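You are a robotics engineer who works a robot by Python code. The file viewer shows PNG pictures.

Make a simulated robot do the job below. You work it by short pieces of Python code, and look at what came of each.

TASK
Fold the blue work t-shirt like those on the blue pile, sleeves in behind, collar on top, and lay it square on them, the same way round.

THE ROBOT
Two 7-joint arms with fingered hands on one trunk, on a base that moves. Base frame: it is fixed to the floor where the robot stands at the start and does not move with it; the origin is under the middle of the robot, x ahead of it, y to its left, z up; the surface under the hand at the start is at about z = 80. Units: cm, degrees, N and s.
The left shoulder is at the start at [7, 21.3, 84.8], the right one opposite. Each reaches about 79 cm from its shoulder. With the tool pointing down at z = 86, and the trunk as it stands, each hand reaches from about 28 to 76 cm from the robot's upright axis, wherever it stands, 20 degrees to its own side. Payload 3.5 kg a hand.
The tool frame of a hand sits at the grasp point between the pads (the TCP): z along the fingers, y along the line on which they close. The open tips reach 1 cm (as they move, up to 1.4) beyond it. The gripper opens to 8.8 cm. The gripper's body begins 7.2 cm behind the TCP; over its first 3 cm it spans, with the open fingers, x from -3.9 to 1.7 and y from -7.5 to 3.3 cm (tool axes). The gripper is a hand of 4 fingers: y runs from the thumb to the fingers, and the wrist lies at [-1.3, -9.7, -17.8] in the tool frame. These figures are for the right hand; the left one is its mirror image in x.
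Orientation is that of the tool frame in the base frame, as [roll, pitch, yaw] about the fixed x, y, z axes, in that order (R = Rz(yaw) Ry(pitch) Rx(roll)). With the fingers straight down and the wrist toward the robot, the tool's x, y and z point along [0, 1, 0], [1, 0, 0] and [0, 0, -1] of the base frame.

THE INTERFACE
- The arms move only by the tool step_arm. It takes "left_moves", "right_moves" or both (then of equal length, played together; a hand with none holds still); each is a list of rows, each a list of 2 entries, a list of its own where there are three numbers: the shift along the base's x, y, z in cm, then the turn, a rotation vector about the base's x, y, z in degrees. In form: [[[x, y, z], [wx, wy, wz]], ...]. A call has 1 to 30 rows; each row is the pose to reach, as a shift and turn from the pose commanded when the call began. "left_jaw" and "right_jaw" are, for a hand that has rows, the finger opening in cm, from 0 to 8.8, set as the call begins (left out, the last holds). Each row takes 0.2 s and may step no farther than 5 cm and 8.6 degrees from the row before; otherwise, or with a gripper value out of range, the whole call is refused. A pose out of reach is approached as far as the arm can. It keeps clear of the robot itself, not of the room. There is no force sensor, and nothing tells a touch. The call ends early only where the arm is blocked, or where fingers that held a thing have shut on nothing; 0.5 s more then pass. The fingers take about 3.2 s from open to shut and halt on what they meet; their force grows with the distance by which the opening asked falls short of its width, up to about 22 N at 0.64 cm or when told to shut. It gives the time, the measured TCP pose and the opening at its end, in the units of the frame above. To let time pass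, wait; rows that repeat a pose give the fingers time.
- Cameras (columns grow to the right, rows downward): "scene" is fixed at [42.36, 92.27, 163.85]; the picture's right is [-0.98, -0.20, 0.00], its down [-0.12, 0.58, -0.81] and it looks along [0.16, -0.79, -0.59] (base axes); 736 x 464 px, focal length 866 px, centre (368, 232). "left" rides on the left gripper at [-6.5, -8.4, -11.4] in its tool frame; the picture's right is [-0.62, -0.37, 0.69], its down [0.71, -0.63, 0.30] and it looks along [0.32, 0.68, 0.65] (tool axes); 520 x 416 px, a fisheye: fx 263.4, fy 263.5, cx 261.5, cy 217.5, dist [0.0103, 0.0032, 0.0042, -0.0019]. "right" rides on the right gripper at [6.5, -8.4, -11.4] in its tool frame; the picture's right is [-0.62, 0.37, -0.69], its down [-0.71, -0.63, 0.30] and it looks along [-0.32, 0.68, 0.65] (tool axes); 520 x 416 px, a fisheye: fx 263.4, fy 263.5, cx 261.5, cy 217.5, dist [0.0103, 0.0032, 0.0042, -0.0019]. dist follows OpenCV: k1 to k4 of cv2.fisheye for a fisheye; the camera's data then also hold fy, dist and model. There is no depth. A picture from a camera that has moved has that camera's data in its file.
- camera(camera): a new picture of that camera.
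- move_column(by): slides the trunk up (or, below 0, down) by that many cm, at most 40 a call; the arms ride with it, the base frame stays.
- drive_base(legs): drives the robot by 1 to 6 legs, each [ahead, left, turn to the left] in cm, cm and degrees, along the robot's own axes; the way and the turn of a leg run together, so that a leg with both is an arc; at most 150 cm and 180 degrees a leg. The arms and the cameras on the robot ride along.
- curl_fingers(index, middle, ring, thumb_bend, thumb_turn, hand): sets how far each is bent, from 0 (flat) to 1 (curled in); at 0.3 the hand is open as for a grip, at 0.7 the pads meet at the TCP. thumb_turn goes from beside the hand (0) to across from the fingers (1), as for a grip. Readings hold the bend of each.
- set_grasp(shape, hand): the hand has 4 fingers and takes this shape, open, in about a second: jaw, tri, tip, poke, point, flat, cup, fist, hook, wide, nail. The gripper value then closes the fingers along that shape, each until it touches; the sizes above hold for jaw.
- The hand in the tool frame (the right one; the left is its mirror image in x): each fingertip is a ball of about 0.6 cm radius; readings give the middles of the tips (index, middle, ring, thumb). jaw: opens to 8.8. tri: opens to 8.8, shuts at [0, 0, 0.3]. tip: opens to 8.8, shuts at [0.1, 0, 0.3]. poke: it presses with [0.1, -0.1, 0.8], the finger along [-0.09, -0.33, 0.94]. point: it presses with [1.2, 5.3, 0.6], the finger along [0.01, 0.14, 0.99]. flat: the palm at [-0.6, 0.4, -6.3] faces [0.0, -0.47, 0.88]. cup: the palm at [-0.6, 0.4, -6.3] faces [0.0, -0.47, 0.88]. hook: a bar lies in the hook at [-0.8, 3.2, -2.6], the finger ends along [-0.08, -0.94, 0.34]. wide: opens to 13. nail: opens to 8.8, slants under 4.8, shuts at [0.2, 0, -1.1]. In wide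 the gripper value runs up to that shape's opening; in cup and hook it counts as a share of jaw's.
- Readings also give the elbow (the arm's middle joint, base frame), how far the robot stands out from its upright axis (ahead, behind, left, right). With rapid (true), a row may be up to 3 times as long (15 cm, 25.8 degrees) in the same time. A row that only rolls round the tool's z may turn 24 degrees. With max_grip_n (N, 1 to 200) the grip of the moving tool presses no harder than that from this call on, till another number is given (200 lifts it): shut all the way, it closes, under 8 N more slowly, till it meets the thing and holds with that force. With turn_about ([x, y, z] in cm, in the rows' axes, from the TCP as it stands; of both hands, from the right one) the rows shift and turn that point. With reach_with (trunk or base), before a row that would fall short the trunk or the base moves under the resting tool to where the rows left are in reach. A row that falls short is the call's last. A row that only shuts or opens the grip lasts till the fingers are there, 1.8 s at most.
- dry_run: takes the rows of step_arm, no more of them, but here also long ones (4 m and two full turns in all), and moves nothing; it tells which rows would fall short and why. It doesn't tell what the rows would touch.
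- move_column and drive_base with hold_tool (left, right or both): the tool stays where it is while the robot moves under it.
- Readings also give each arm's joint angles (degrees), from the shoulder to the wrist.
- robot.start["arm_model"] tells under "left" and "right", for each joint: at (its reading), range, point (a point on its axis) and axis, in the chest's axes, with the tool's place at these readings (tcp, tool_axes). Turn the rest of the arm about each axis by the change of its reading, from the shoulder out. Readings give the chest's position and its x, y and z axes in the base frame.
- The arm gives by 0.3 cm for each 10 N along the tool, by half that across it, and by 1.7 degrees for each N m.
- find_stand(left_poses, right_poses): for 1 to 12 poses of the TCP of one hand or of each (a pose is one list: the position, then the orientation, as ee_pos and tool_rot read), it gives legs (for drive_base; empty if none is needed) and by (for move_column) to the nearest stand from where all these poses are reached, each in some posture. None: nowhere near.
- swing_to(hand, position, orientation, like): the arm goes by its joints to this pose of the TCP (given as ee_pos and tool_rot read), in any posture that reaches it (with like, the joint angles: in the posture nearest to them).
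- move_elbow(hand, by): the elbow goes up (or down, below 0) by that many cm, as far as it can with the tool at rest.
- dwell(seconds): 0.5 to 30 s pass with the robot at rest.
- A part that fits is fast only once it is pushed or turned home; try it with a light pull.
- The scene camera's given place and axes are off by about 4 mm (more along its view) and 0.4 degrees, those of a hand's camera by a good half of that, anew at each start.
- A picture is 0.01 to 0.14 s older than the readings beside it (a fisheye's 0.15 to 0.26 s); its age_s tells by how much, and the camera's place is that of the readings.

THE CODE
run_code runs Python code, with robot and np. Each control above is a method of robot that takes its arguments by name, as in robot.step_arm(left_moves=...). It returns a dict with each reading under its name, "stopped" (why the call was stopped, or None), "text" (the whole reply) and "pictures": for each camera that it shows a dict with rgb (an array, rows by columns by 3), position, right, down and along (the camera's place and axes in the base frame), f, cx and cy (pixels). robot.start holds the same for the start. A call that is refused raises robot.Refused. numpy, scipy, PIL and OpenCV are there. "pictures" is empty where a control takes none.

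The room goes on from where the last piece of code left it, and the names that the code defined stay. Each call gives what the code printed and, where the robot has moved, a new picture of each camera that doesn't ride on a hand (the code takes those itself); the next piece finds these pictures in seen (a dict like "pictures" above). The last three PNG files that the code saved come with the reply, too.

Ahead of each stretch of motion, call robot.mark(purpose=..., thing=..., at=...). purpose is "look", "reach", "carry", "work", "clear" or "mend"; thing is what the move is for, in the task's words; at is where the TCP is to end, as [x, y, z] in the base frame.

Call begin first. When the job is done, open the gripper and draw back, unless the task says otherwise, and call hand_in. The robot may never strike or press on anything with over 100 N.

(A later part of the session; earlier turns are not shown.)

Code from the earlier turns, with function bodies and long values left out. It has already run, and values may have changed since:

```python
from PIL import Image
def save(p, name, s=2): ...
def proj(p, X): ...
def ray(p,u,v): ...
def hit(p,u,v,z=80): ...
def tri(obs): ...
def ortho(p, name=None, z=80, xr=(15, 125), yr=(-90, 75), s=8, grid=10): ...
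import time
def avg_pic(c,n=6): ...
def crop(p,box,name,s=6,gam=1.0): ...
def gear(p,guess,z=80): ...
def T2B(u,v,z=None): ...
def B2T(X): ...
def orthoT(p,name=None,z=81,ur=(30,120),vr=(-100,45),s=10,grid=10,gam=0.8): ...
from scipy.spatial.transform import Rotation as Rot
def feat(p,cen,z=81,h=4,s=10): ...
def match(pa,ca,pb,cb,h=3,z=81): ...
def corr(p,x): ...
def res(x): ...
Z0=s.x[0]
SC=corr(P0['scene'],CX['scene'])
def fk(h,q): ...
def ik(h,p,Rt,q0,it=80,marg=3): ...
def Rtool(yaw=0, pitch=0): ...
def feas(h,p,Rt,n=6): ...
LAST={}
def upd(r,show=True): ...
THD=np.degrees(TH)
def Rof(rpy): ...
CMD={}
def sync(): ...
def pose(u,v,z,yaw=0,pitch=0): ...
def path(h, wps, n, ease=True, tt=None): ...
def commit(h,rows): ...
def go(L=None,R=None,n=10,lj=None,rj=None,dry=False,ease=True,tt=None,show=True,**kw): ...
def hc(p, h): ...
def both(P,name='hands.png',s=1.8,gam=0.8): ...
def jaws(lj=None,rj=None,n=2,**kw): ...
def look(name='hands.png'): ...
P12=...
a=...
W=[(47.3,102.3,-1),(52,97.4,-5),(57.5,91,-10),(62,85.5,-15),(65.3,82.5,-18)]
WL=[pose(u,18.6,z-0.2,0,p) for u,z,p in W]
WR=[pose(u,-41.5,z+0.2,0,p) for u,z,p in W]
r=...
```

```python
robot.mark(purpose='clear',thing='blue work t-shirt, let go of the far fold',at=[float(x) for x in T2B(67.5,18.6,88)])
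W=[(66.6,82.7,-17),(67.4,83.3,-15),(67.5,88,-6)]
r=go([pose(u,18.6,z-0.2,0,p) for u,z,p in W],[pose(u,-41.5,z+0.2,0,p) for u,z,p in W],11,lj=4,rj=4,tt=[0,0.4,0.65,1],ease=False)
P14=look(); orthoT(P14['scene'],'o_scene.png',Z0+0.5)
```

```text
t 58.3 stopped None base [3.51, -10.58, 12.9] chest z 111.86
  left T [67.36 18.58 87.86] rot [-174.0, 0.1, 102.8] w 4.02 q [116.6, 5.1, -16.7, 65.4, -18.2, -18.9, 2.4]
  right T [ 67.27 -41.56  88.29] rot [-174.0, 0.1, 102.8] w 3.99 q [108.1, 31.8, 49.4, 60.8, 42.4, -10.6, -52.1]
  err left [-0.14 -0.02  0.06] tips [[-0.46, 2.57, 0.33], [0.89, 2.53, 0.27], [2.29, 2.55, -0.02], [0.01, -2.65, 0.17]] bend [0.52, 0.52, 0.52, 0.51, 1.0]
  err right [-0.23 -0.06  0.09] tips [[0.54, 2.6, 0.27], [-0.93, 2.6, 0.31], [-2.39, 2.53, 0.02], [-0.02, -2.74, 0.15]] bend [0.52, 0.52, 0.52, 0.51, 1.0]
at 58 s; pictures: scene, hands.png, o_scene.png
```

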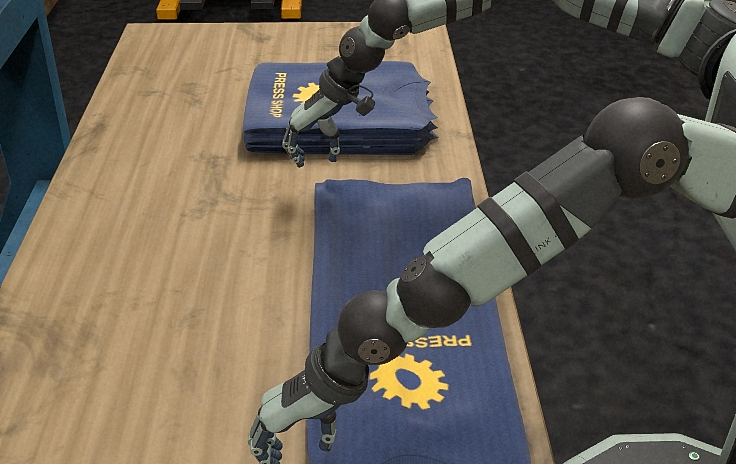

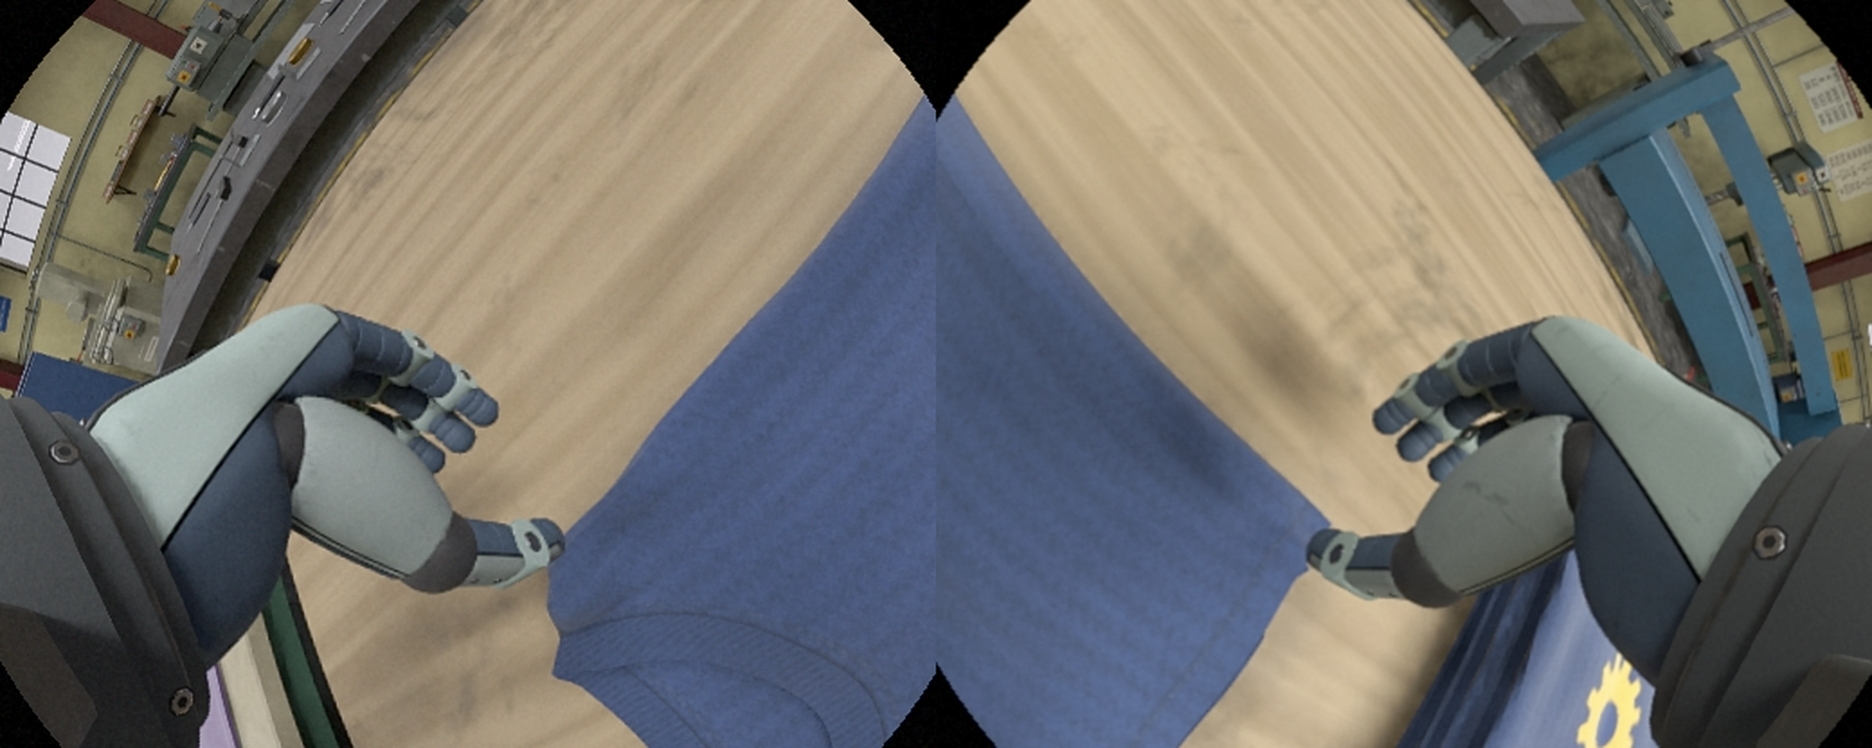

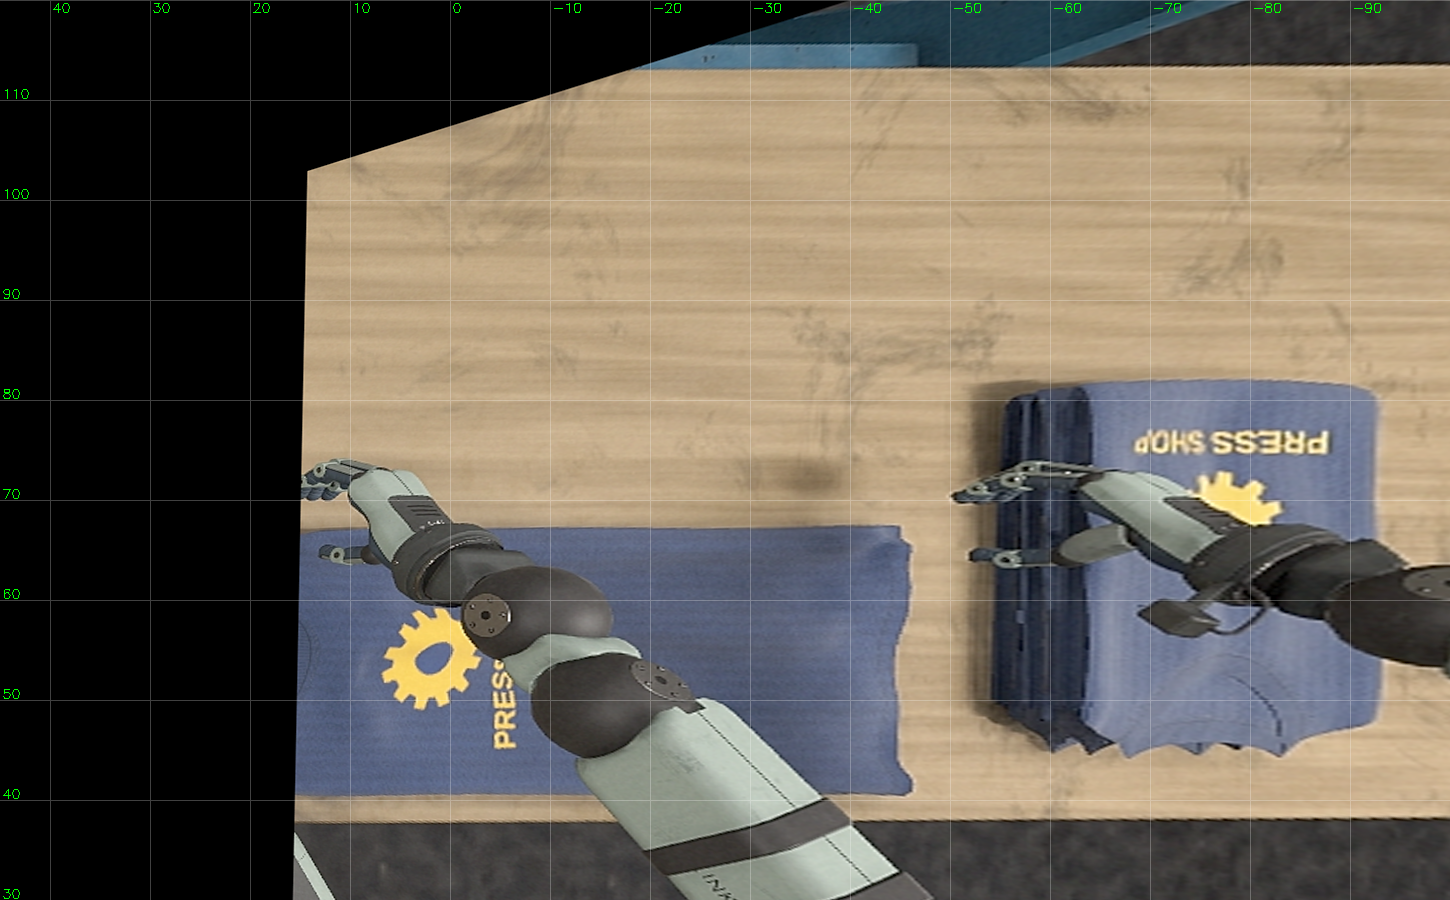

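```python
def virt(stand,u,v,z,yaw=0,pitch=0):
    # table-frame pose as seen from a hypothetical stand (u,v,heading,chest z) -> equivalent pose for the present stand
    bu,bv,hd,cz=stand; c,s=np.cos(np.radians(hd)),np.sin(np.radians(hd))
    a=c*(u-bu)+s*(v-bv); l=-s*(u-bu)+c*(v-bv)
    x,y,h0=LAST['robot x, y, heading']; c,s=np.cos(np.radians(h0)),np.sin(np.radians(h0))
    return np.array([x+c*a-s*l,y+s*a+c*l,z-cz+LAST['chest position'][2]]),Rtool(yaw-hd+h0,pitch)
def rows_abs(h,poses):
    p0,R0_=CMD[h]
    return [[list(map(float,p-p0)),list(map(float,np.degrees(Rot.from_matrix(R@R0_.T).as_rotvec())))] for p,R in poses]
def dry(L,R):
    try:
        t=robot.dry_run(left_moves=rows_abs('left',L),right_moves=rows_abs('right',R))['text']
    except robot.Refused as e: return 'refused '+str(e)
    return ' | '.join(l[:230] for l in t.split('\n') if 'fingertips' not in l)
for st in [(1,-11,0,112),(3,0,-20,118),(3,10,-30,118),(3,15,-35,118),(3,20,-40,118),(3,25,-45,118)]:
    for yr in (-90,-70):
        L=[virt(st,64.3,-10.5,z,-90) for z in (90,81,100,116)]; R=[virt(st,43.4,-10.5,z,yr) for z in (90,81,100,116)]
        print(st,yr,dry(L,R))
```

```text
(1, -11, 0, 112) -90 left hand would fall short: row 2, 4 (row 2: the arm is stretched; short by 3.1 cm and 0.0 degrees; the last pose is in reach with the trunk moved by 15.0 cm; with reach_with the robot looks for a place from which the rows are in  | right hand would fall short: row 1, 2, 3, 4 (row 1: the arm would meet the robot's body; short by 6.8 cm and 16.0 degrees; no clear posture reaches the last pose from here; it does with the base 7.1 cm ahead and 7.1 to the left an
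(1, -11, 0, 112) -70 left hand would fall short: row 1, 2, 3, 4 (row 1: the arm would meet the other arm; short by 0.3 cm and 1.0 degrees; the last pose is in reach with the trunk moved by 15.0 cm; with reach_with the robot looks for a place from whic | right hand would fall short: row 1, 2, 3, 4 (row 1: the arm would meet the robot's body; short by 3.4 cm and 6.0 degrees; no clear posture reaches the last pose from here; it does with the base 0.0 cm ahead and 10.0 to the left; i
(3, 0, -20, 118) -90 right hand would fall short: row 1, 2, 3, 4 (row 1: the arm would meet the robot's body; short by 7.1 cm and 12.0 degrees; no clear posture reaches the last pose from here; it does with the base 7.1 cm ahead and 7.1 to the left; i
(3, 0, -20, 118) -70 right hand would fall short: row 1, 2, 3, 4 (row 1: the arm would meet the robot's body; short by 3.5 cm and 4.0 degrees; no clear posture reaches the last pose from here; it does with the base 7.1 cm ahead and 7.1 to the left; it
(3, 10, -30, 118) -90 right hand would fall short: row 1, 2, 3, 4 (row 1: the arm would meet the robot's body; short by 3.5 cm and 5.0 degrees; no clear posture reaches the last pose from here; it does with the base 7.1 cm ahead and 7.1 to the left; it
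(3, 10, -30, 118) -70 right hand would fall short: row 4 (row 4: the arm would meet the robot's body; short by 15.3 cm and 0.0 degrees; no clear posture reaches the last pose from here; it does with the base 10.0 cm ahead and 0.0 to the left; it does w
(3, 15, -35, 118) -90 right hand would fall short: row 1, 2, 3, 4 (row 1: joint 2, 5 at its end (1 is at the shoulder); short by 2.3 cm and 3.0 degrees; no clear posture reaches the last pose from here; it does with the base 7.1 cm ahead and 7.1 to the
(3, 15, -35, 118) -70 right hand would fall short: row 4 (row 4: the arm would meet the robot's body; short by 5.0 cm and 0.0 degrees; the last pose is in reach with the trunk moved by 15.0 cm; with reach_with the robot looks for a place from which the
(3, 20, -40, 118) -90 right hand would fall short: row 1, 2, 3, 4 (row 1: the arm would meet the robot's body; short by 2.2 cm and 3.0 degrees; no clear posture reaches the last pose from here; it does with the base 7.1 cm ahead and 7.1 to the left; it
(3, 20, -40, 118) -70 right hand would fall short: row 4 (row 4: the arm would meet the robot's body; short by 2.0 cm and 0.0 degrees; the last pose is in reach with the trunk moved by 5.0 cm; with reach_with the robot looks for a place from which the 
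(3, 25, -45, 118) -90 right hand would fall short: row 1, 2, 3, 4 (row 1: joint 2, 5 at its end (1 is at the shoulder); short by 1.1 cm and 1.0 degrees; no clear posture reaches the last pose from here; it does with the base 7.1 cm ahead and 7.1 to the
(3, 25, -45, 118) -70 right hand would fall short: row 4 (row 4: the arm would meet the robot's body; short by 2.0 cm and 0.0 degrees; the last pose is in reach with the trunk moved by 5.0 cm; with reach_with the robot looks for a place from which the
at 58 s; pictures: scene
```

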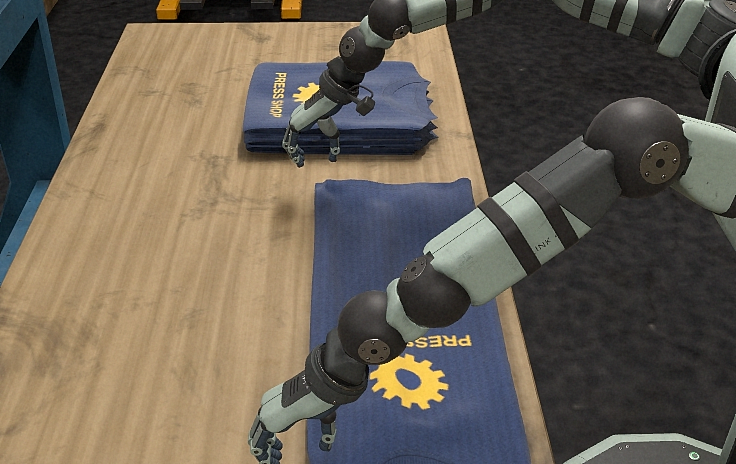

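```python
for zc in [112,117,122,127]:
    for yaw in (0,-20):
        s_=''
        for pt in (-20,0,20,40):
            xs=[x for x in range(30,66,2) if feas('left',(x,10.5,117-zc),Rtool(yaw,pt),5) is not None]
            xf=[x for x in range(62,84,1) if feas('left',(x,10.5,88-zc),Rtool(yaw,pt),4) is not None]
            s_+=f'  p{pt}: near {min(xs) if xs else None} far {max(xf) if xf else None}'
        print(zc,yaw,s_)
for z in (20,25,30,35,40):
    print(z,[B2T(hit(SC,*px,z))[:2].round(1) for px in [(565,463),(612,436),(678,434),(718,451)]])
print(LAST['stands out'])
```

```text
112 0   p-20: near 30 far 68  p0: near 48 far 74  p20: near 36 far 79  p40: near 50 far 81
112 -20   p-20: near 42 far 67  p0: near 30 far 74  p20: near 40 far 78  p40: near 48 far 80
117 0   p-20: near 34 far 67  p0: near 40 far 73  p20: near 42 far 78  p40: near 50 far 80
117 -20   p-20: near 30 far 67  p0: near 38 far 73  p20: near 52 far 77  p40: near 52 far 79
122 0   p-20: near 40 far 66  p0: near 36 far 72  p20: near 52 far 76  p40: near 50 far 77
122 -20   p-20: near 30 far 66  p0: near 36 far 72  p20: near 46 far 76  p40: near 50 far 76
127 0   p-20: near 34 far 65  p0: near 42 far 71  p20: near 46 far 74  p40: near 50 far 74
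127 -20   p-20: near 34 far 64  p0: near 44 far 70  p20: near 46 far 73  p40: near 50 far 74
20 [array([ 17.8, -32.7]), array([  6.4, -39.5]), array([ -7.8, -39.8]), array([-14.8, -35.1])]
25 [array([ 19.3, -28.7]), array([  8.3, -35.3]), array([ -5.4, -35.6]), array([-12.1, -31.1])]
30 [array([ 20.9, -24.8]), array([ 10.2, -31.2]), array([ -3. , -31.4]), array([ -9.4, -27.1])]
35 [array([ 22.4, -20.9]), array([ 12.1, -27. ]), array([ -0.6, -27.2]), array([ -6.8, -23. ])]
40 [array([ 23.9, -16.9]), array([ 14.1, -22.8]), array([  1.9, -23. ]), array([ -4.1, -19. ])]
[72.0, 26.0, 35.0, 42.0]
at 58 s; pictures: none, as the robot has not moved
```

```python
def ok(L,R): 
    t=dry(L,R); return ('every row' in t),t
res_=[]
t0=time.time()
for cz in (122,):
  for hd in (-40,-50,-60,-70):
    for bu in (4,9):
      for bv in (18,24,30,36):
        st=(bu,bv,hd,cz); out=[]
        for yr in (-90,-80):
            L=[virt(st,64.3,-10.5,z,-90) for z in (90,81,100,117)]; R=[virt(st,43.4,-10.5,z,yr) for z in (90,81,100,117)]
            o,t=ok(L,R); out.append('OK' if o else ' '.join(x.split('(row')[0].replace('hand would fall short: row','')+x.split('short by')[1].split(';')[0].replace(' degrees','').replace(' cm and','/') for x in t.split(' | ') if 'short by' in x))
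            if o: break
        print(st,out)
print(time.time()-t0)
```

```text
(4, 18, -40, 122) ['right  1, 2, 3, 4  1.9/ 2.0', 'right  3, 4  2.5/ 0.0']
(4, 24, -40, 122) ['left  2  3.4/ 0.0 right  4  10.0/ 0.0', 'left  2  3.4/ 0.0']
(4, 30, -40, 122) ['left  1, 2, 3, 4  4.0/ 8.0 right  4  1.1/ 0.0', 'left  1, 2, 3, 4  4.0/ 8.0']
(4, 36, -40, 122) ['left  1, 2, 3, 4  11.0/ 19.0', 'left  1, 2, 3, 4  11.0/ 19.0']
(9, 18, -40, 122) ['right  4  15.9/ 0.0', 'OK']
(9, 24, -40, 122) ['OK']
(9, 30, -40, 122) ['left  2, 3  5.5/ 0.0', 'left  2, 3  5.5/ 0.0']
(9, 36, -40, 122) ['left  1, 2, 3, 4  6.7/ 11.0', 'left  1, 2, 3, 4  6.7/ 11.0']
(4, 18, -50, 122) ['right  1, 2, 3, 4  6.8/ 6.0', 'right  1, 2, 3, 4  4.5/ 3.0']
(4, 24, -50, 122) ['right  1, 2, 3, 4  3.5/ 3.0', 'right  1, 2, 3, 4  0.8/ 1.0']
(4, 30, -50, 122) ['left  2  4.5/ 0.0 right  3, 4  5.2/ 0.0', 'left  2  4.5/ 0.0 right  4  8.5/ 0.0']
(4, 36, -50, 122) ['left  1, 2, 3, 4  4.7/ 11.0 right  4  6.2/ 0.0', 'left  1, 2, 3, 4  4.7/ 11.0 right  4  4.1/ 0.0']
(9, 18, -50, 122) ['right  1, 2, 3, 4  4.1/ 4.0', 'right  1, 2, 3, 4  2.0/ 1.0']
(9, 24, -50, 122) ['right  3, 4  8.3/ 0.0', 'right  4  4.3/ 0.0']
(9, 30, -50, 122) ['right  4  4.1/ 0.0', 'OK']
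(9, 36, -50, 122) ['left  2, 3  7.9/ 0.0', 'left  2, 3  7.9/ 0.0']
(4, 18, -60, 122) ['right  1, 2, 3, 4  11.8/ 7.0', 'right  1, 2, 3, 4  9.4/ 4.0']
(4, 24, -60, 122) ['right  1, 2, 3, 4  8.6/ 5.0', 'right  1, 2, 3, 4  5.6/ 3.0']
(4, 30, -60, 122) ['right  1, 2, 3, 4  5.7/ 4.0', 'right  1, 2, 3, 4  3.2/ 1.0']
(4, 36, -60, 122) ['left  2, 3  7.5/ 0.0 right  1, 2, 3, 4  4.0/ 3.0', 'left  2, 3  7.5/ 0.0 right  1, 2, 3, 4  1.9/ 1.0']
(9, 18, -60, 122) ['right  1, 2, 3, 4  8.6/ 5.0', 'right  1, 2, 3, 4  6.2/ 3.0']
(9, 24, -60, 122) ['right  1, 2, 3, 4  5.0/ 3.0', 'right  1, 2, 3, 4  2.4/ 1.0']
(9, 30, -60, 122) ['right  1, 2, 4  2.2/ 2.0', 'right  2, 4  2.8/ 0.0']
(9, 36, -60, 122) ['right  2, 4  2.3/ 0.0', 'right  4  6.0/ 0.0']
(4, 18, -70, 122) ['right  1, 2, 3, 4  17.1/ 6.0', 'right  1, 2, 3, 4  14.7/ 3.0']
(4, 24, -70, 122) ['right  1, 2, 3, 4  13.9/ 5.0', 'right  1, 2, 3, 4  11.6/ 2.0']
(4, 30, -70, 122) ['right  1, 2, 3, 4  12.2/ 4.0', 'right  1, 2, 3, 4  9.6/ 2.0']
(4, 36, -70, 122) ['right  1, 2, 3, 4  10.7/ 4.0', 'right  1, 2, 3, 4  8.4/ 2.0']
(9, 18, -70, 122) ['right  1, 2, 3, 4  13.5/ 5.0', 'right  1, 2, 3, 4  11.2/ 3.0']
(9, 24, -70, 122) ['right  1, 2, 3, 4  10.1/ 3.0', 'right  1, 2, 3, 4  7.2/ 2.0']
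(9, 30, -70, 122) ['right  1, 2, 3, 4  7.2/ 3.0', 'right  1, 2, 3, 4  4.6/ 1.0']
(9, 36, -70, 122) ['right  1, 2, 3, 4  5.8/ 2.0', 'right  1, 2, 3, 4  3.4/ 1.0']
30.991018056869507
at 58 s; pictures: scene
```

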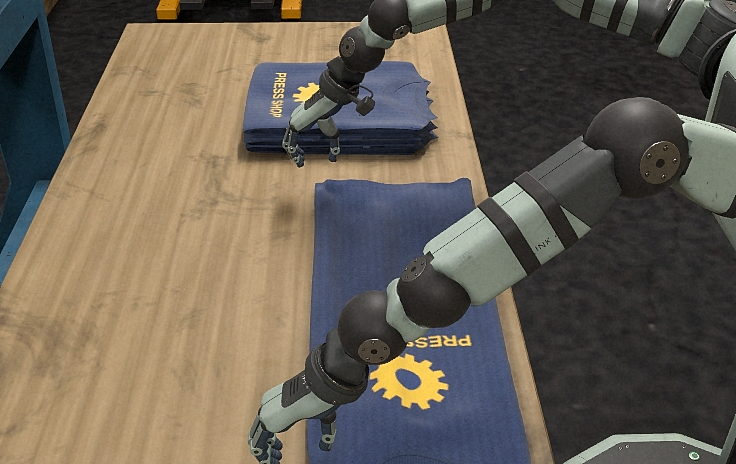

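```python
def summ(t):
    return 'OK' if 'every row' in t else ' '.join(x.split('(row')[0].replace('hand would fall short: row','').replace(' ','')+':'+x.split('short by')[1].split(';')[0].replace(' degrees','').replace(' cm and ','/').strip() for x in t.split(' | ') if 'short by' in x)
for hd in (-15,-25,-32,-40):
    for bu in (4,8):
        out=[]
        for bv in (10,15,20,25):
            st=(bu,bv,hd,112)
            L=[virt(st,64.3,-10.5,z,-90) for z in (90,85,81,92,104)]; R=[virt(st,43.4,-10.5,z,-90) for z in (90,85,81,92,104)]
            out.append(f'{bv}: '+summ(dry(L,R)))
        print(hd,bu,out)
```

```text
-15 4 ['10: OK', '15: left1,2,3,4,5:1.6/3.0', '20: left1,2,3,4,5:7.1/12.0', '25: left1,2,3,4,5:12.7/20.0']
-15 8 ['10: OK', '15: OK', '20: left1,2,3,4,5:1.3/2.0', '25: left1,2,3,4,5:7.4/12.0']
-25 4 ['10: right1,2,3,4,5:1.0/2.0', '15: OK', '20: left2,3,4,5:3.8/0.0', '25: left1,2,3,4,5:6.3/11.0']
-25 8 ['10: right5:6.3/0.0', '15: OK', '20: OK', '25: left1,2,3,4,5:0.6/1.0']
-32 4 ['10: right1,2,3,4,5:4.5/6.0', '15: right1,2,3,4,5:0.8/1.0', '20: OK', '25: left1,2,3,4,5:1.0/2.0']
-32 8 ['10: right1,2,3,4,5:3.4/5.0', '15: OK', '20: OK', '25: OK']
-40 4 ['10: right1,2,3,4,5:8.0/9.0', '15: right1,2,3,4,5:4.6/6.0', '20: right1,2,3,4,5:1.1/2.0', '25: right5:4.6/0.0']
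-40 8 ['10: right1,2,3,4,5:6.6/7.0', '15: right1,2,3,4,5:3.4/4.0', '20: right5:6.6/0.0', '25: OK']
at 58 s; pictures: scene
```

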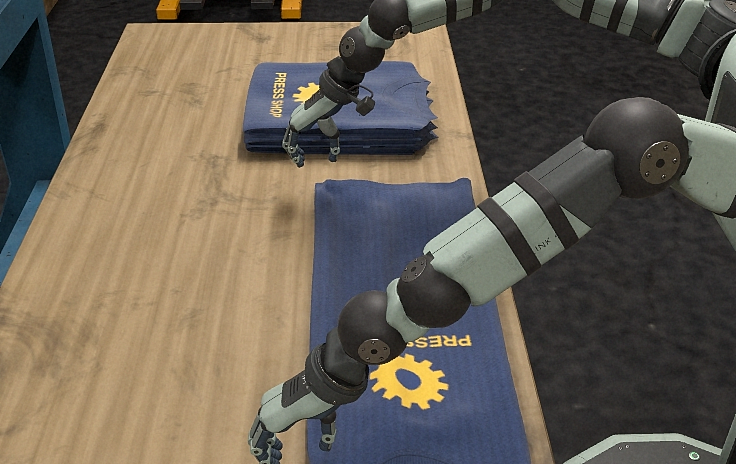

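```python
def pair(st,cu,cv,z,yaw,pitch=0,half=10.65):
    c,s=np.cos(np.radians(yaw)),np.sin(np.radians(yaw))
    return virt(st,cu-s*half,cv+c*half,z,yaw,pitch),virt(st,cu+s*half,cv-c*half,z,yaw,pitch)
def full(A,czB,ah,pt0,ptE,buB):
    S=[]
    for z in (90,85,81,92,104): S.append(pair(A,53.85,-11.3,z,-90))
    hd=A[2]; A2=(A[0],A[1],hd,czB); z1=104+czB-A[3]
    tu,tv=A[0]+ah*np.cos(np.radians(hd)),A[1]+ah*np.sin(np.radians(hd))
    for f in (.25,.5,.75,1): S.append(pair(A2,53.85+(tu-53.85)*f,-11.3+(tv+11.3)*f,z1+(117-z1)*f,-90+(hd+90)*f,pt0*f))
    B=(buB,-69,0,czB); u0=buB+ah
    for f in (.2,.4,.6,.8,1): S.append(pair(B,u0+(78.5-u0)*f,-69,117+(88-117)*f,0,pt0+(ptE-pt0)*f))
    S.append(pair(B,80,-69,89,0,ptE)); S.append(pair(B,80,-69,95,0,0))
    return dry([a for a,b in S],[b for a,b in S])
for A in [(8,17,-25,112),(8,20,-30,112),(8,12,-15,112)]:
    for czB,ah,pt0,ptE in [(125,44,0,0),(125,42,-10,0),(122,44,-10,-5),(122,42,-15,-10),(119,44,-15,-10)]:
        print(A,czB,ah,pt0,ptE,summ(full(A,czB,ah,pt0,ptE,10)))
```

```text
(8, 17, -25, 112) 125 44 0 0 OK
(8, 17, -25, 112) 125 42 -10 0 OK
(8, 17, -25, 112) 122 44 -10 -5 OK
(8, 17, -25, 112) 122 42 -15 -10 OK
(8, 17, -25, 112) 119 44 -15 -10 OK
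(8, 20, -30, 112) 125 44 0 0 OK
(8, 20, -30, 112) 125 42 -10 0 OK
(8, 20, -30, 112) 122 44 -10 -5 OK
(8, 20, -30, 112) 122 42 -15 -10 OK
(8, 20, -30, 112) 119 44 -15 -10 OK
(8, 12, -15, 112) 125 44 0 0 OK
(8, 12, -15, 112) 125 42 -10 0 OK
(8, 12, -15, 112) 122 44 -10 -5 OK
(8, 12, -15, 112) 122 42 -15 -10 OK
(8, 12, -15, 112) 119 44 -15 -10 OK
at 58 s; pictures: scene
```

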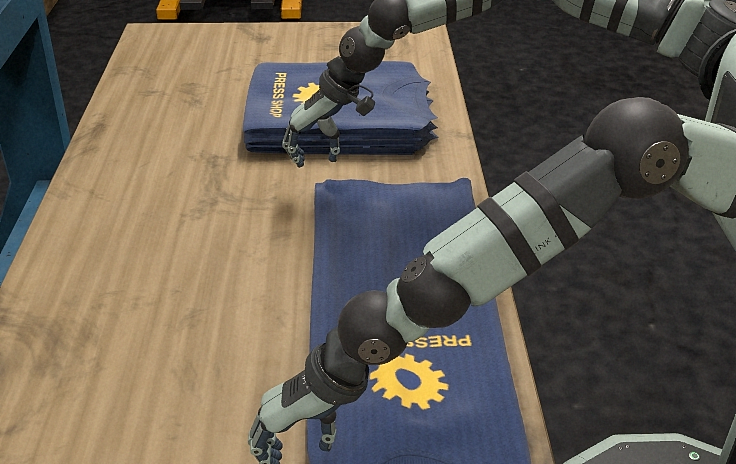

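```python
def standT():
    x,y,h=LAST['robot x, y, heading']; b=B2T([x,y]); return np.array([b[0],b[1],h-THD])
def leg(fr,to):
    th=to[2]-fr[2]; d=np.array(to[:2])-np.array(fr[:2]); a=np.radians(-(fr[2]+th/2))
    k=1 if abs(th)<1e-3 else np.radians(th/2)/np.sin(np.radians(th/2))
    return [float(k*(np.cos(a)*d[0]-np.sin(a)*d[1])),float(k*(np.sin(a)*d[0]+np.cos(a)*d[1])),float(th)]
robot.mark(purpose='reach',thing='blue work t-shirt, middle of the folded strip',at=[float(x) for x in T2B(64.5,-11.3,81.5)])
lg=leg(standT(),(7.5,16.5,-24.5)); print(lg)
r=upd(robot.drive_base(legs=[lg])); sync(); print(standT(), r['text'].split('time_s')[0])
P15=look(); orthoT(P15['scene'],'o_scene.png',Z0+0.5)
r=go([pose(70,0,88,-58),pose(64.5,-11.3,86,-90)],[pose(48,-24,88.5,-58),pose(43.2,-11.3,86.3,-90)],16,dry=True)
```

```text
[0.4481785003971277, 28.547238671498402, -24.6]
t 60.4 stopped None base [3.47, 17.32, -12.3] chest z 111.82
  left T [80.17 14.55 87.87] rot [-173.9, 0.1, 77.7] w 4.02 q [116.8, 5.1, -16.7, 65.5, -18.2, -19.0, 2.4]
  right T [ 54.6  -39.8   88.22] rot [-173.9, 0.0, 77.7] w 3.99 q [108.2, 31.9, 49.4, 60.9, 42.5, -10.6, -52.1]
[  7.22098824  16.12081353 -25.1       ] 
every row is in reach
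left fingertips at the last pose, as now bent (base frame): [[65.5, 0.7, 85.7], [66.9, 1.1, 85.7], [68.2, 1.4, 86.0], [64.8, 6.0, 85.8]]
right fingertips at the last pose, as now bent (base frame): [[45.8, -3.8, 86.1], [44.4, -4.1, 86.1], [43.0, -4.4, 86.4], [44.1, 1.3, 86.2]]
at 60 s; pictures: scene, hands.png, o_scene.png
```

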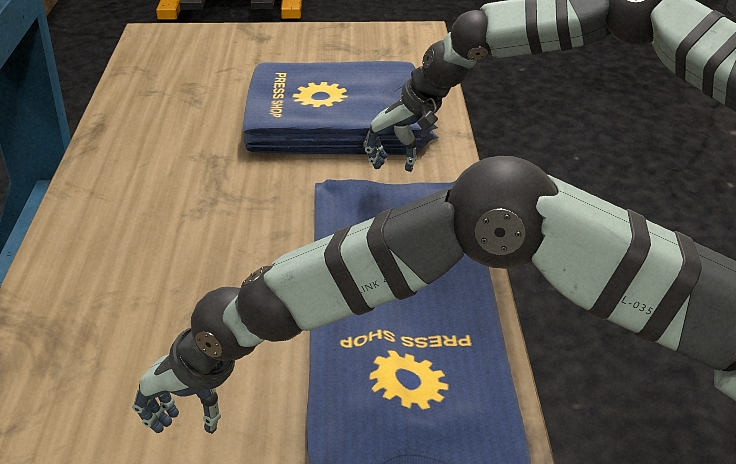

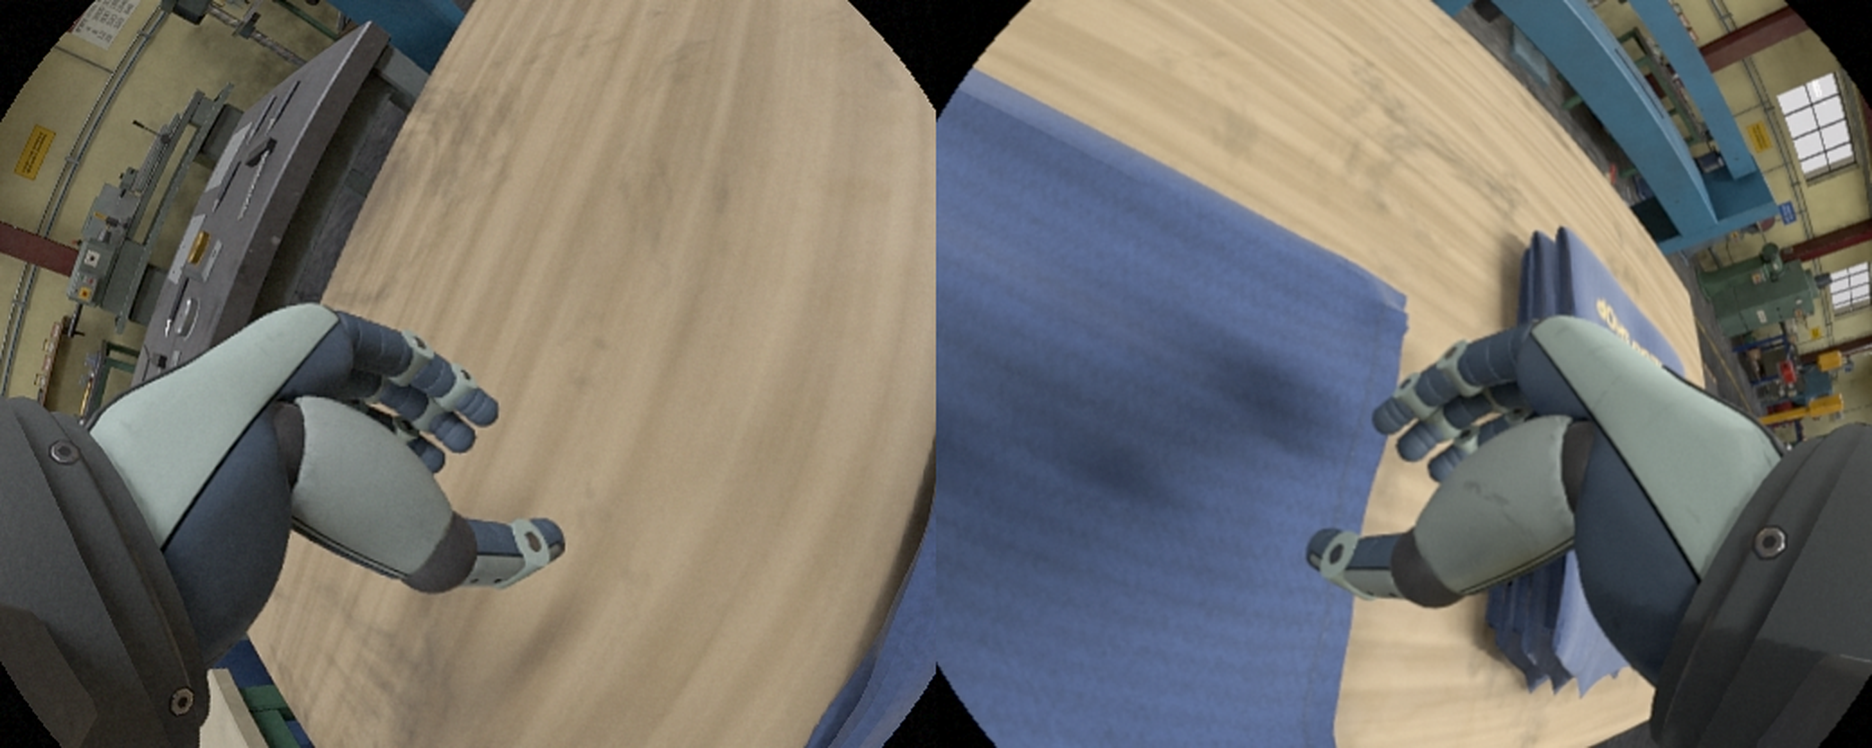

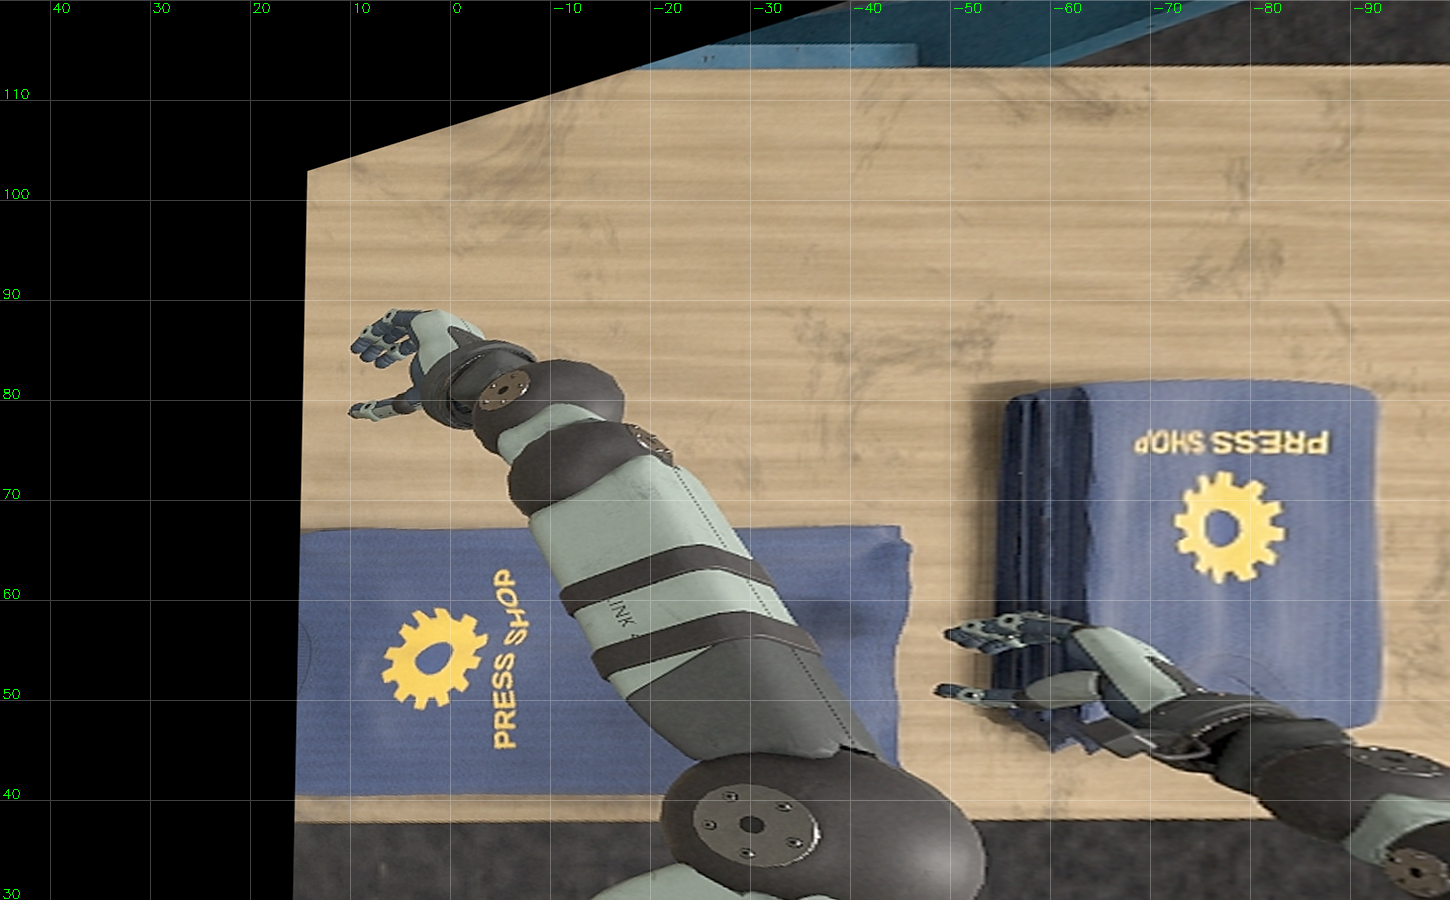

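```python
r=go([pose(70,0,88,-58),pose(64.5,-11.3,85,-90)],[pose(48,-24,88.5,-58),pose(43.2,-11.3,85.3,-90)],17,lj=6,rj=6)
P16=look()
a=[orthoT(hc(P16['left'],'left'),None,Z0+0.7,(35,75),(-50,10),16,5),orthoT(hc(P16['right'],'right'),None,Z0+0.7,(35,75),(-50,10),16,5)]
Image.fromarray(np.vstack(a)).save('a.png')
```

```text
t 64.8 stopped None base [3.47, 17.34, -12.2] chest z 111.89
  left T [ 64.57 -11.13  84.91] rot [179.9, 0.3, 13.1] w 5.85 q [103.7, -10.6, -4.9, 46.4, -41.2, -25.2, -25.3]
  right T [ 43.34 -11.23  85.4 ] rot [-179.9, -0.1, 12.8] w 5.88 q [122.0, -13.0, 45.9, 105.0, 72.2, -14.7, 78.4]
  err left [ 0.07  0.17 -0.09] tips [[-0.49, 3.6, 0.35], [0.89, 3.59, 0.3], [2.3, 3.82, -0.03], [-0.02, -3.66, 0.27]] bend [0.43, 0.43, 0.43, 0.44, 0.99]
  err right [0.14 0.07 0.1 ] tips [[0.48, 3.5, 0.37], [-0.89, 3.65, 0.26], [-2.2, 3.58, 0.08], [0.04, -3.65, 0.21]] bend [0.42, 0.43, 0.43, 0.45, 0.99]
at 65 s; pictures: scene, hands.png, a.png
```

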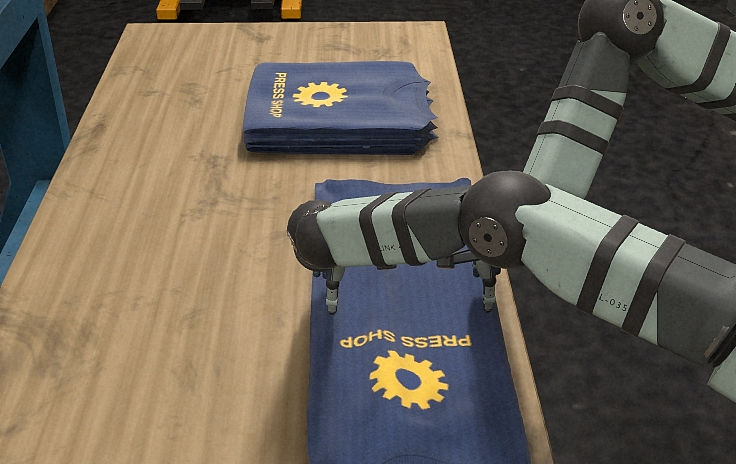

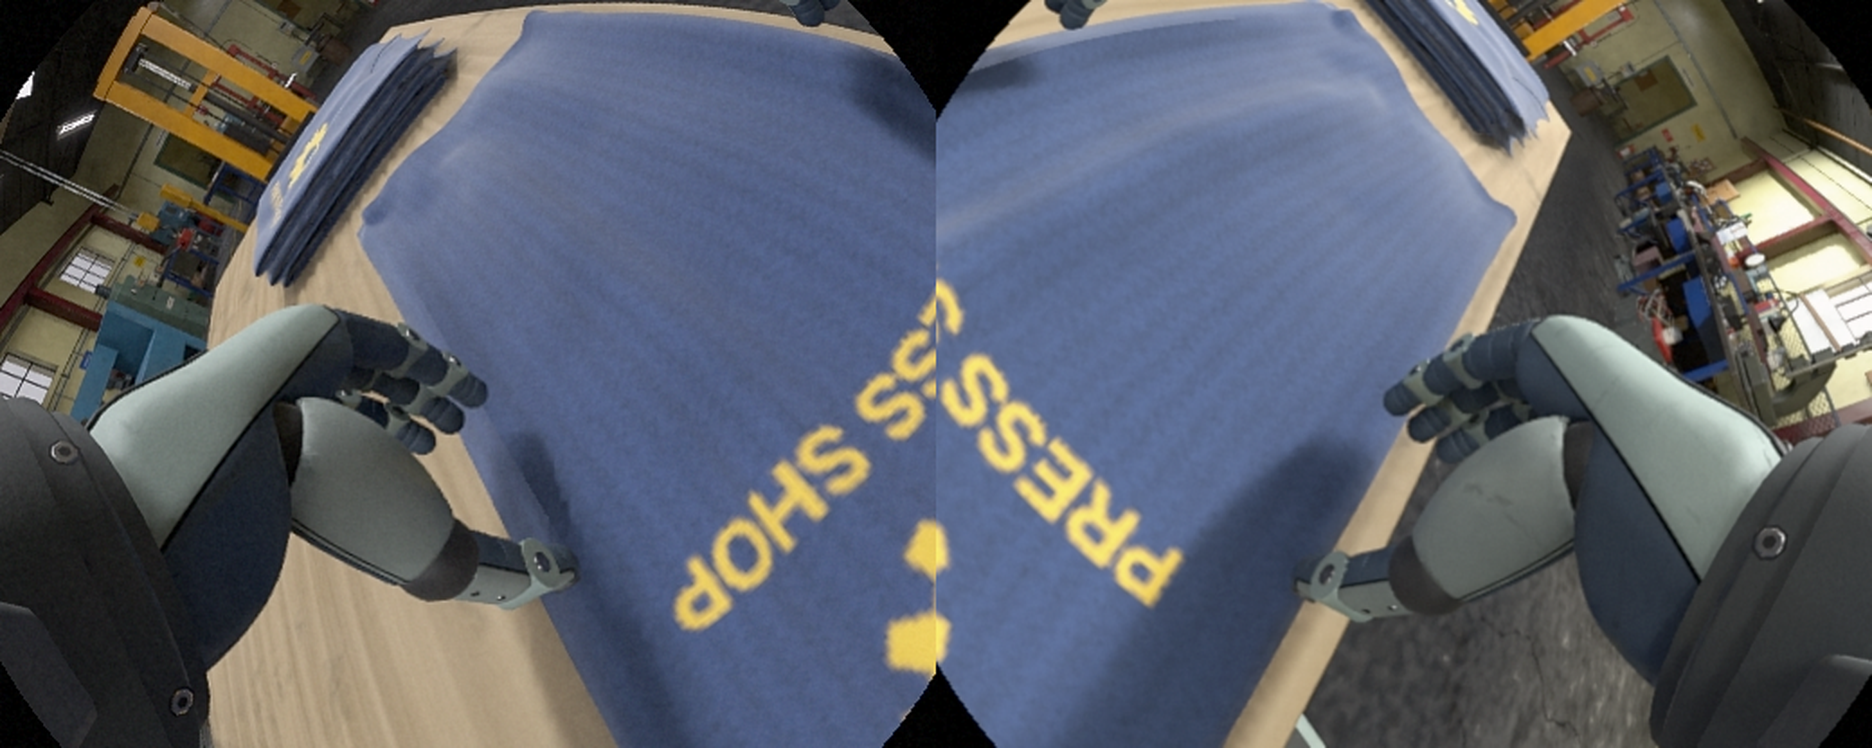

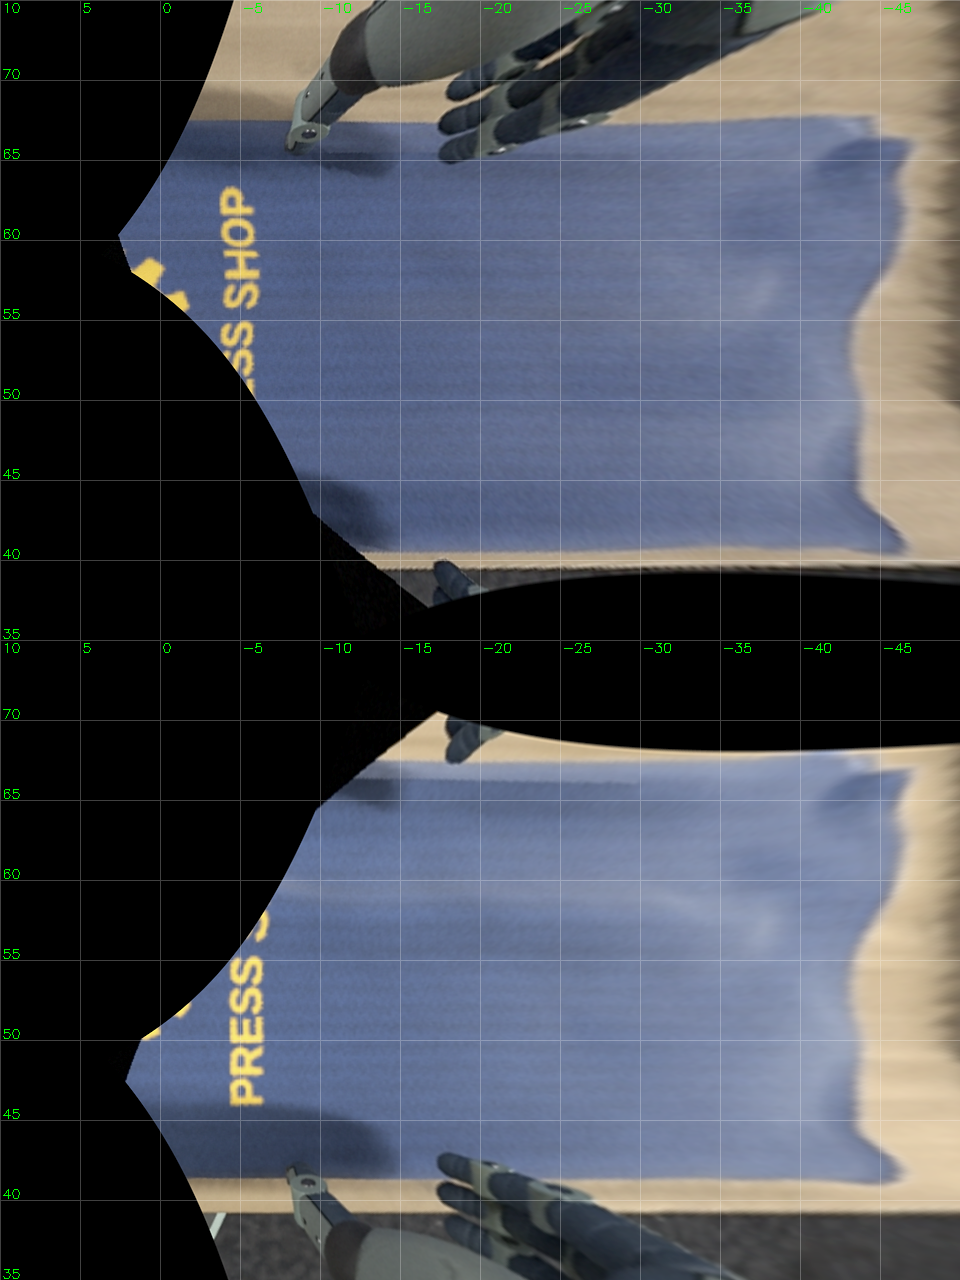

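```python
r=go([pose(64.5,-11.2,81.1,-90)],[pose(43.8,-11.2,81.35,-90)],6)
P17=look()
```

```text
t 66.4 stopped None base [3.47, 17.34, -12.2] chest z 111.91
  left T [ 64.62 -11.06  81.2 ] rot [179.9, 0.2, 13.0] w 5.88 q [97.3, -10.1, -4.8, 41.4, -39.5, -24.7, -27.0]
  right T [ 43.93 -11.17  81.55] rot [-180.0, -0.1, 12.8] w 5.88 q [115.7, -15.7, 41.9, 100.1, 70.4, -11.6, 78.8]
  err left [0.12 0.14 0.1 ] tips [[-0.49, 3.6, 0.35], [0.89, 3.59, 0.3], [2.3, 3.82, -0.03], [-0.02, -3.66, 0.27]] bend [0.43, 0.43, 0.43, 0.44, 0.99]
  err right [0.13 0.03 0.2 ] tips [[0.48, 3.5, 0.37], [-0.89, 3.65, 0.26], [-2.2, 3.58, 0.08], [0.04, -3.65, 0.21]] bend [0.42, 0.43, 0.43, 0.45, 0.99]
at 66 s; pictures: scene, hands.png
```

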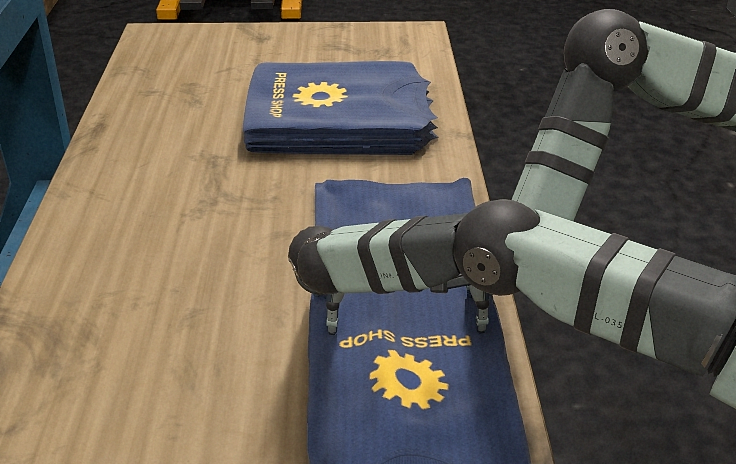

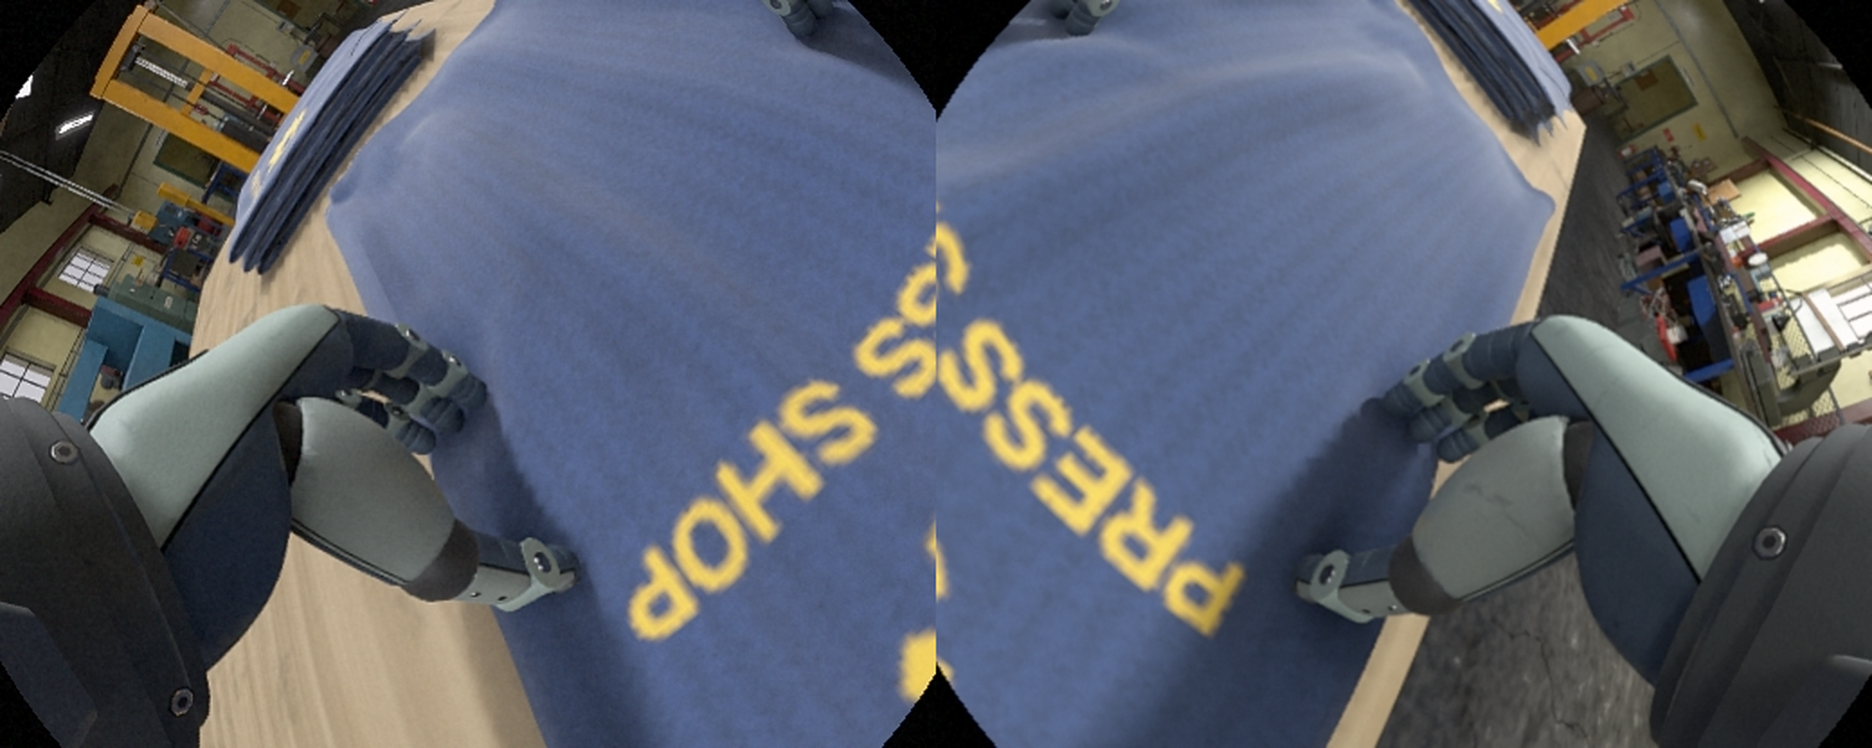

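```python
r=go([pose(64.5,-11.2,80.88,-90)],[pose(43.8,-11.2,81.1,-90)],2)
eL=r['left_ee_pos'][2]-CMD['left'][0][2]; eR=r['right_ee_pos'][2]-CMD['right'][0][2]
if 0.2<eL<0.6 and 0.3<eR<0.65:
    robot.mark(purpose='work',thing='blue work t-shirt, pinch across the middle',at=[float(x) for x in T2B(64.5,-11.2,81)])
    r=jaws(0,0,3)
P18=look()
```

```text
t 67.1 stopped None base [3.47, 17.34, -12.2] chest z 111.92
  left T [ 64.57 -11.07  81.14] rot [179.8, 0.1, 13.0] w 5.91 q [97.1, -10.1, -4.8, 41.3, -39.4, -24.7, -27.1]
  right T [ 43.94 -11.15  81.48] rot [179.8, -0.1, 12.8] w 5.88 q [115.5, -15.9, 41.8, 99.9, 70.4, -11.6, 78.8]
  err left [0.07 0.13 0.26] tips [[-0.49, 3.6, 0.35], [0.99, 3.58, 0.29], [2.3, 3.82, -0.03], [-0.02, -3.66, 0.27]] bend [0.43, 0.43, 0.43, 0.44, 0.99]
  err right [0.14 0.05 0.38] tips [[0.44, 3.61, 0.38], [-0.89, 3.65, 0.26], [-2.2, 3.58, 0.08], [0.04, -3.65, 0.21]] bend [0.43, 0.43, 0.43, 0.44, 0.99]
   
t 71.2 stopped None base [3.47, 17.34, -12.2] chest z 111.91
  left T [ 64.58 -10.95  81.23] rot [179.9, 0.1, 13.1] w 0.0 q [97.2, -10.1, -4.8, 41.3, -39.4, -24.8, -27.0]
  right T [ 43.97 -11.09  81.53] rot [180.0, -0.2, 12.8] w 0.0 q [115.6, -15.8, 41.8, 99.9, 70.3, -11.6, 78.7]
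  err left [0.08 0.25 0.35] tips [[-0.44, -0.07, 0.32], [1.03, 0.02, 0.23], [2.3, -0.03, 0.09], [0.02, -1.56, 0.27]] bend [0.71, 0.72, 0.71, 0.63, 1.0]
  err right [0.17 0.11 0.43] tips [[0.52, 0.24, 0.25], [-0.6, 0.2, 0.33], [-2.27, -0.02, 0.12], [-0.01, -1.36, 0.36]] bend [0.7, 0.71, 0.71, 0.63, 1.0]
at 71 s; pictures: scene, hands.png
```

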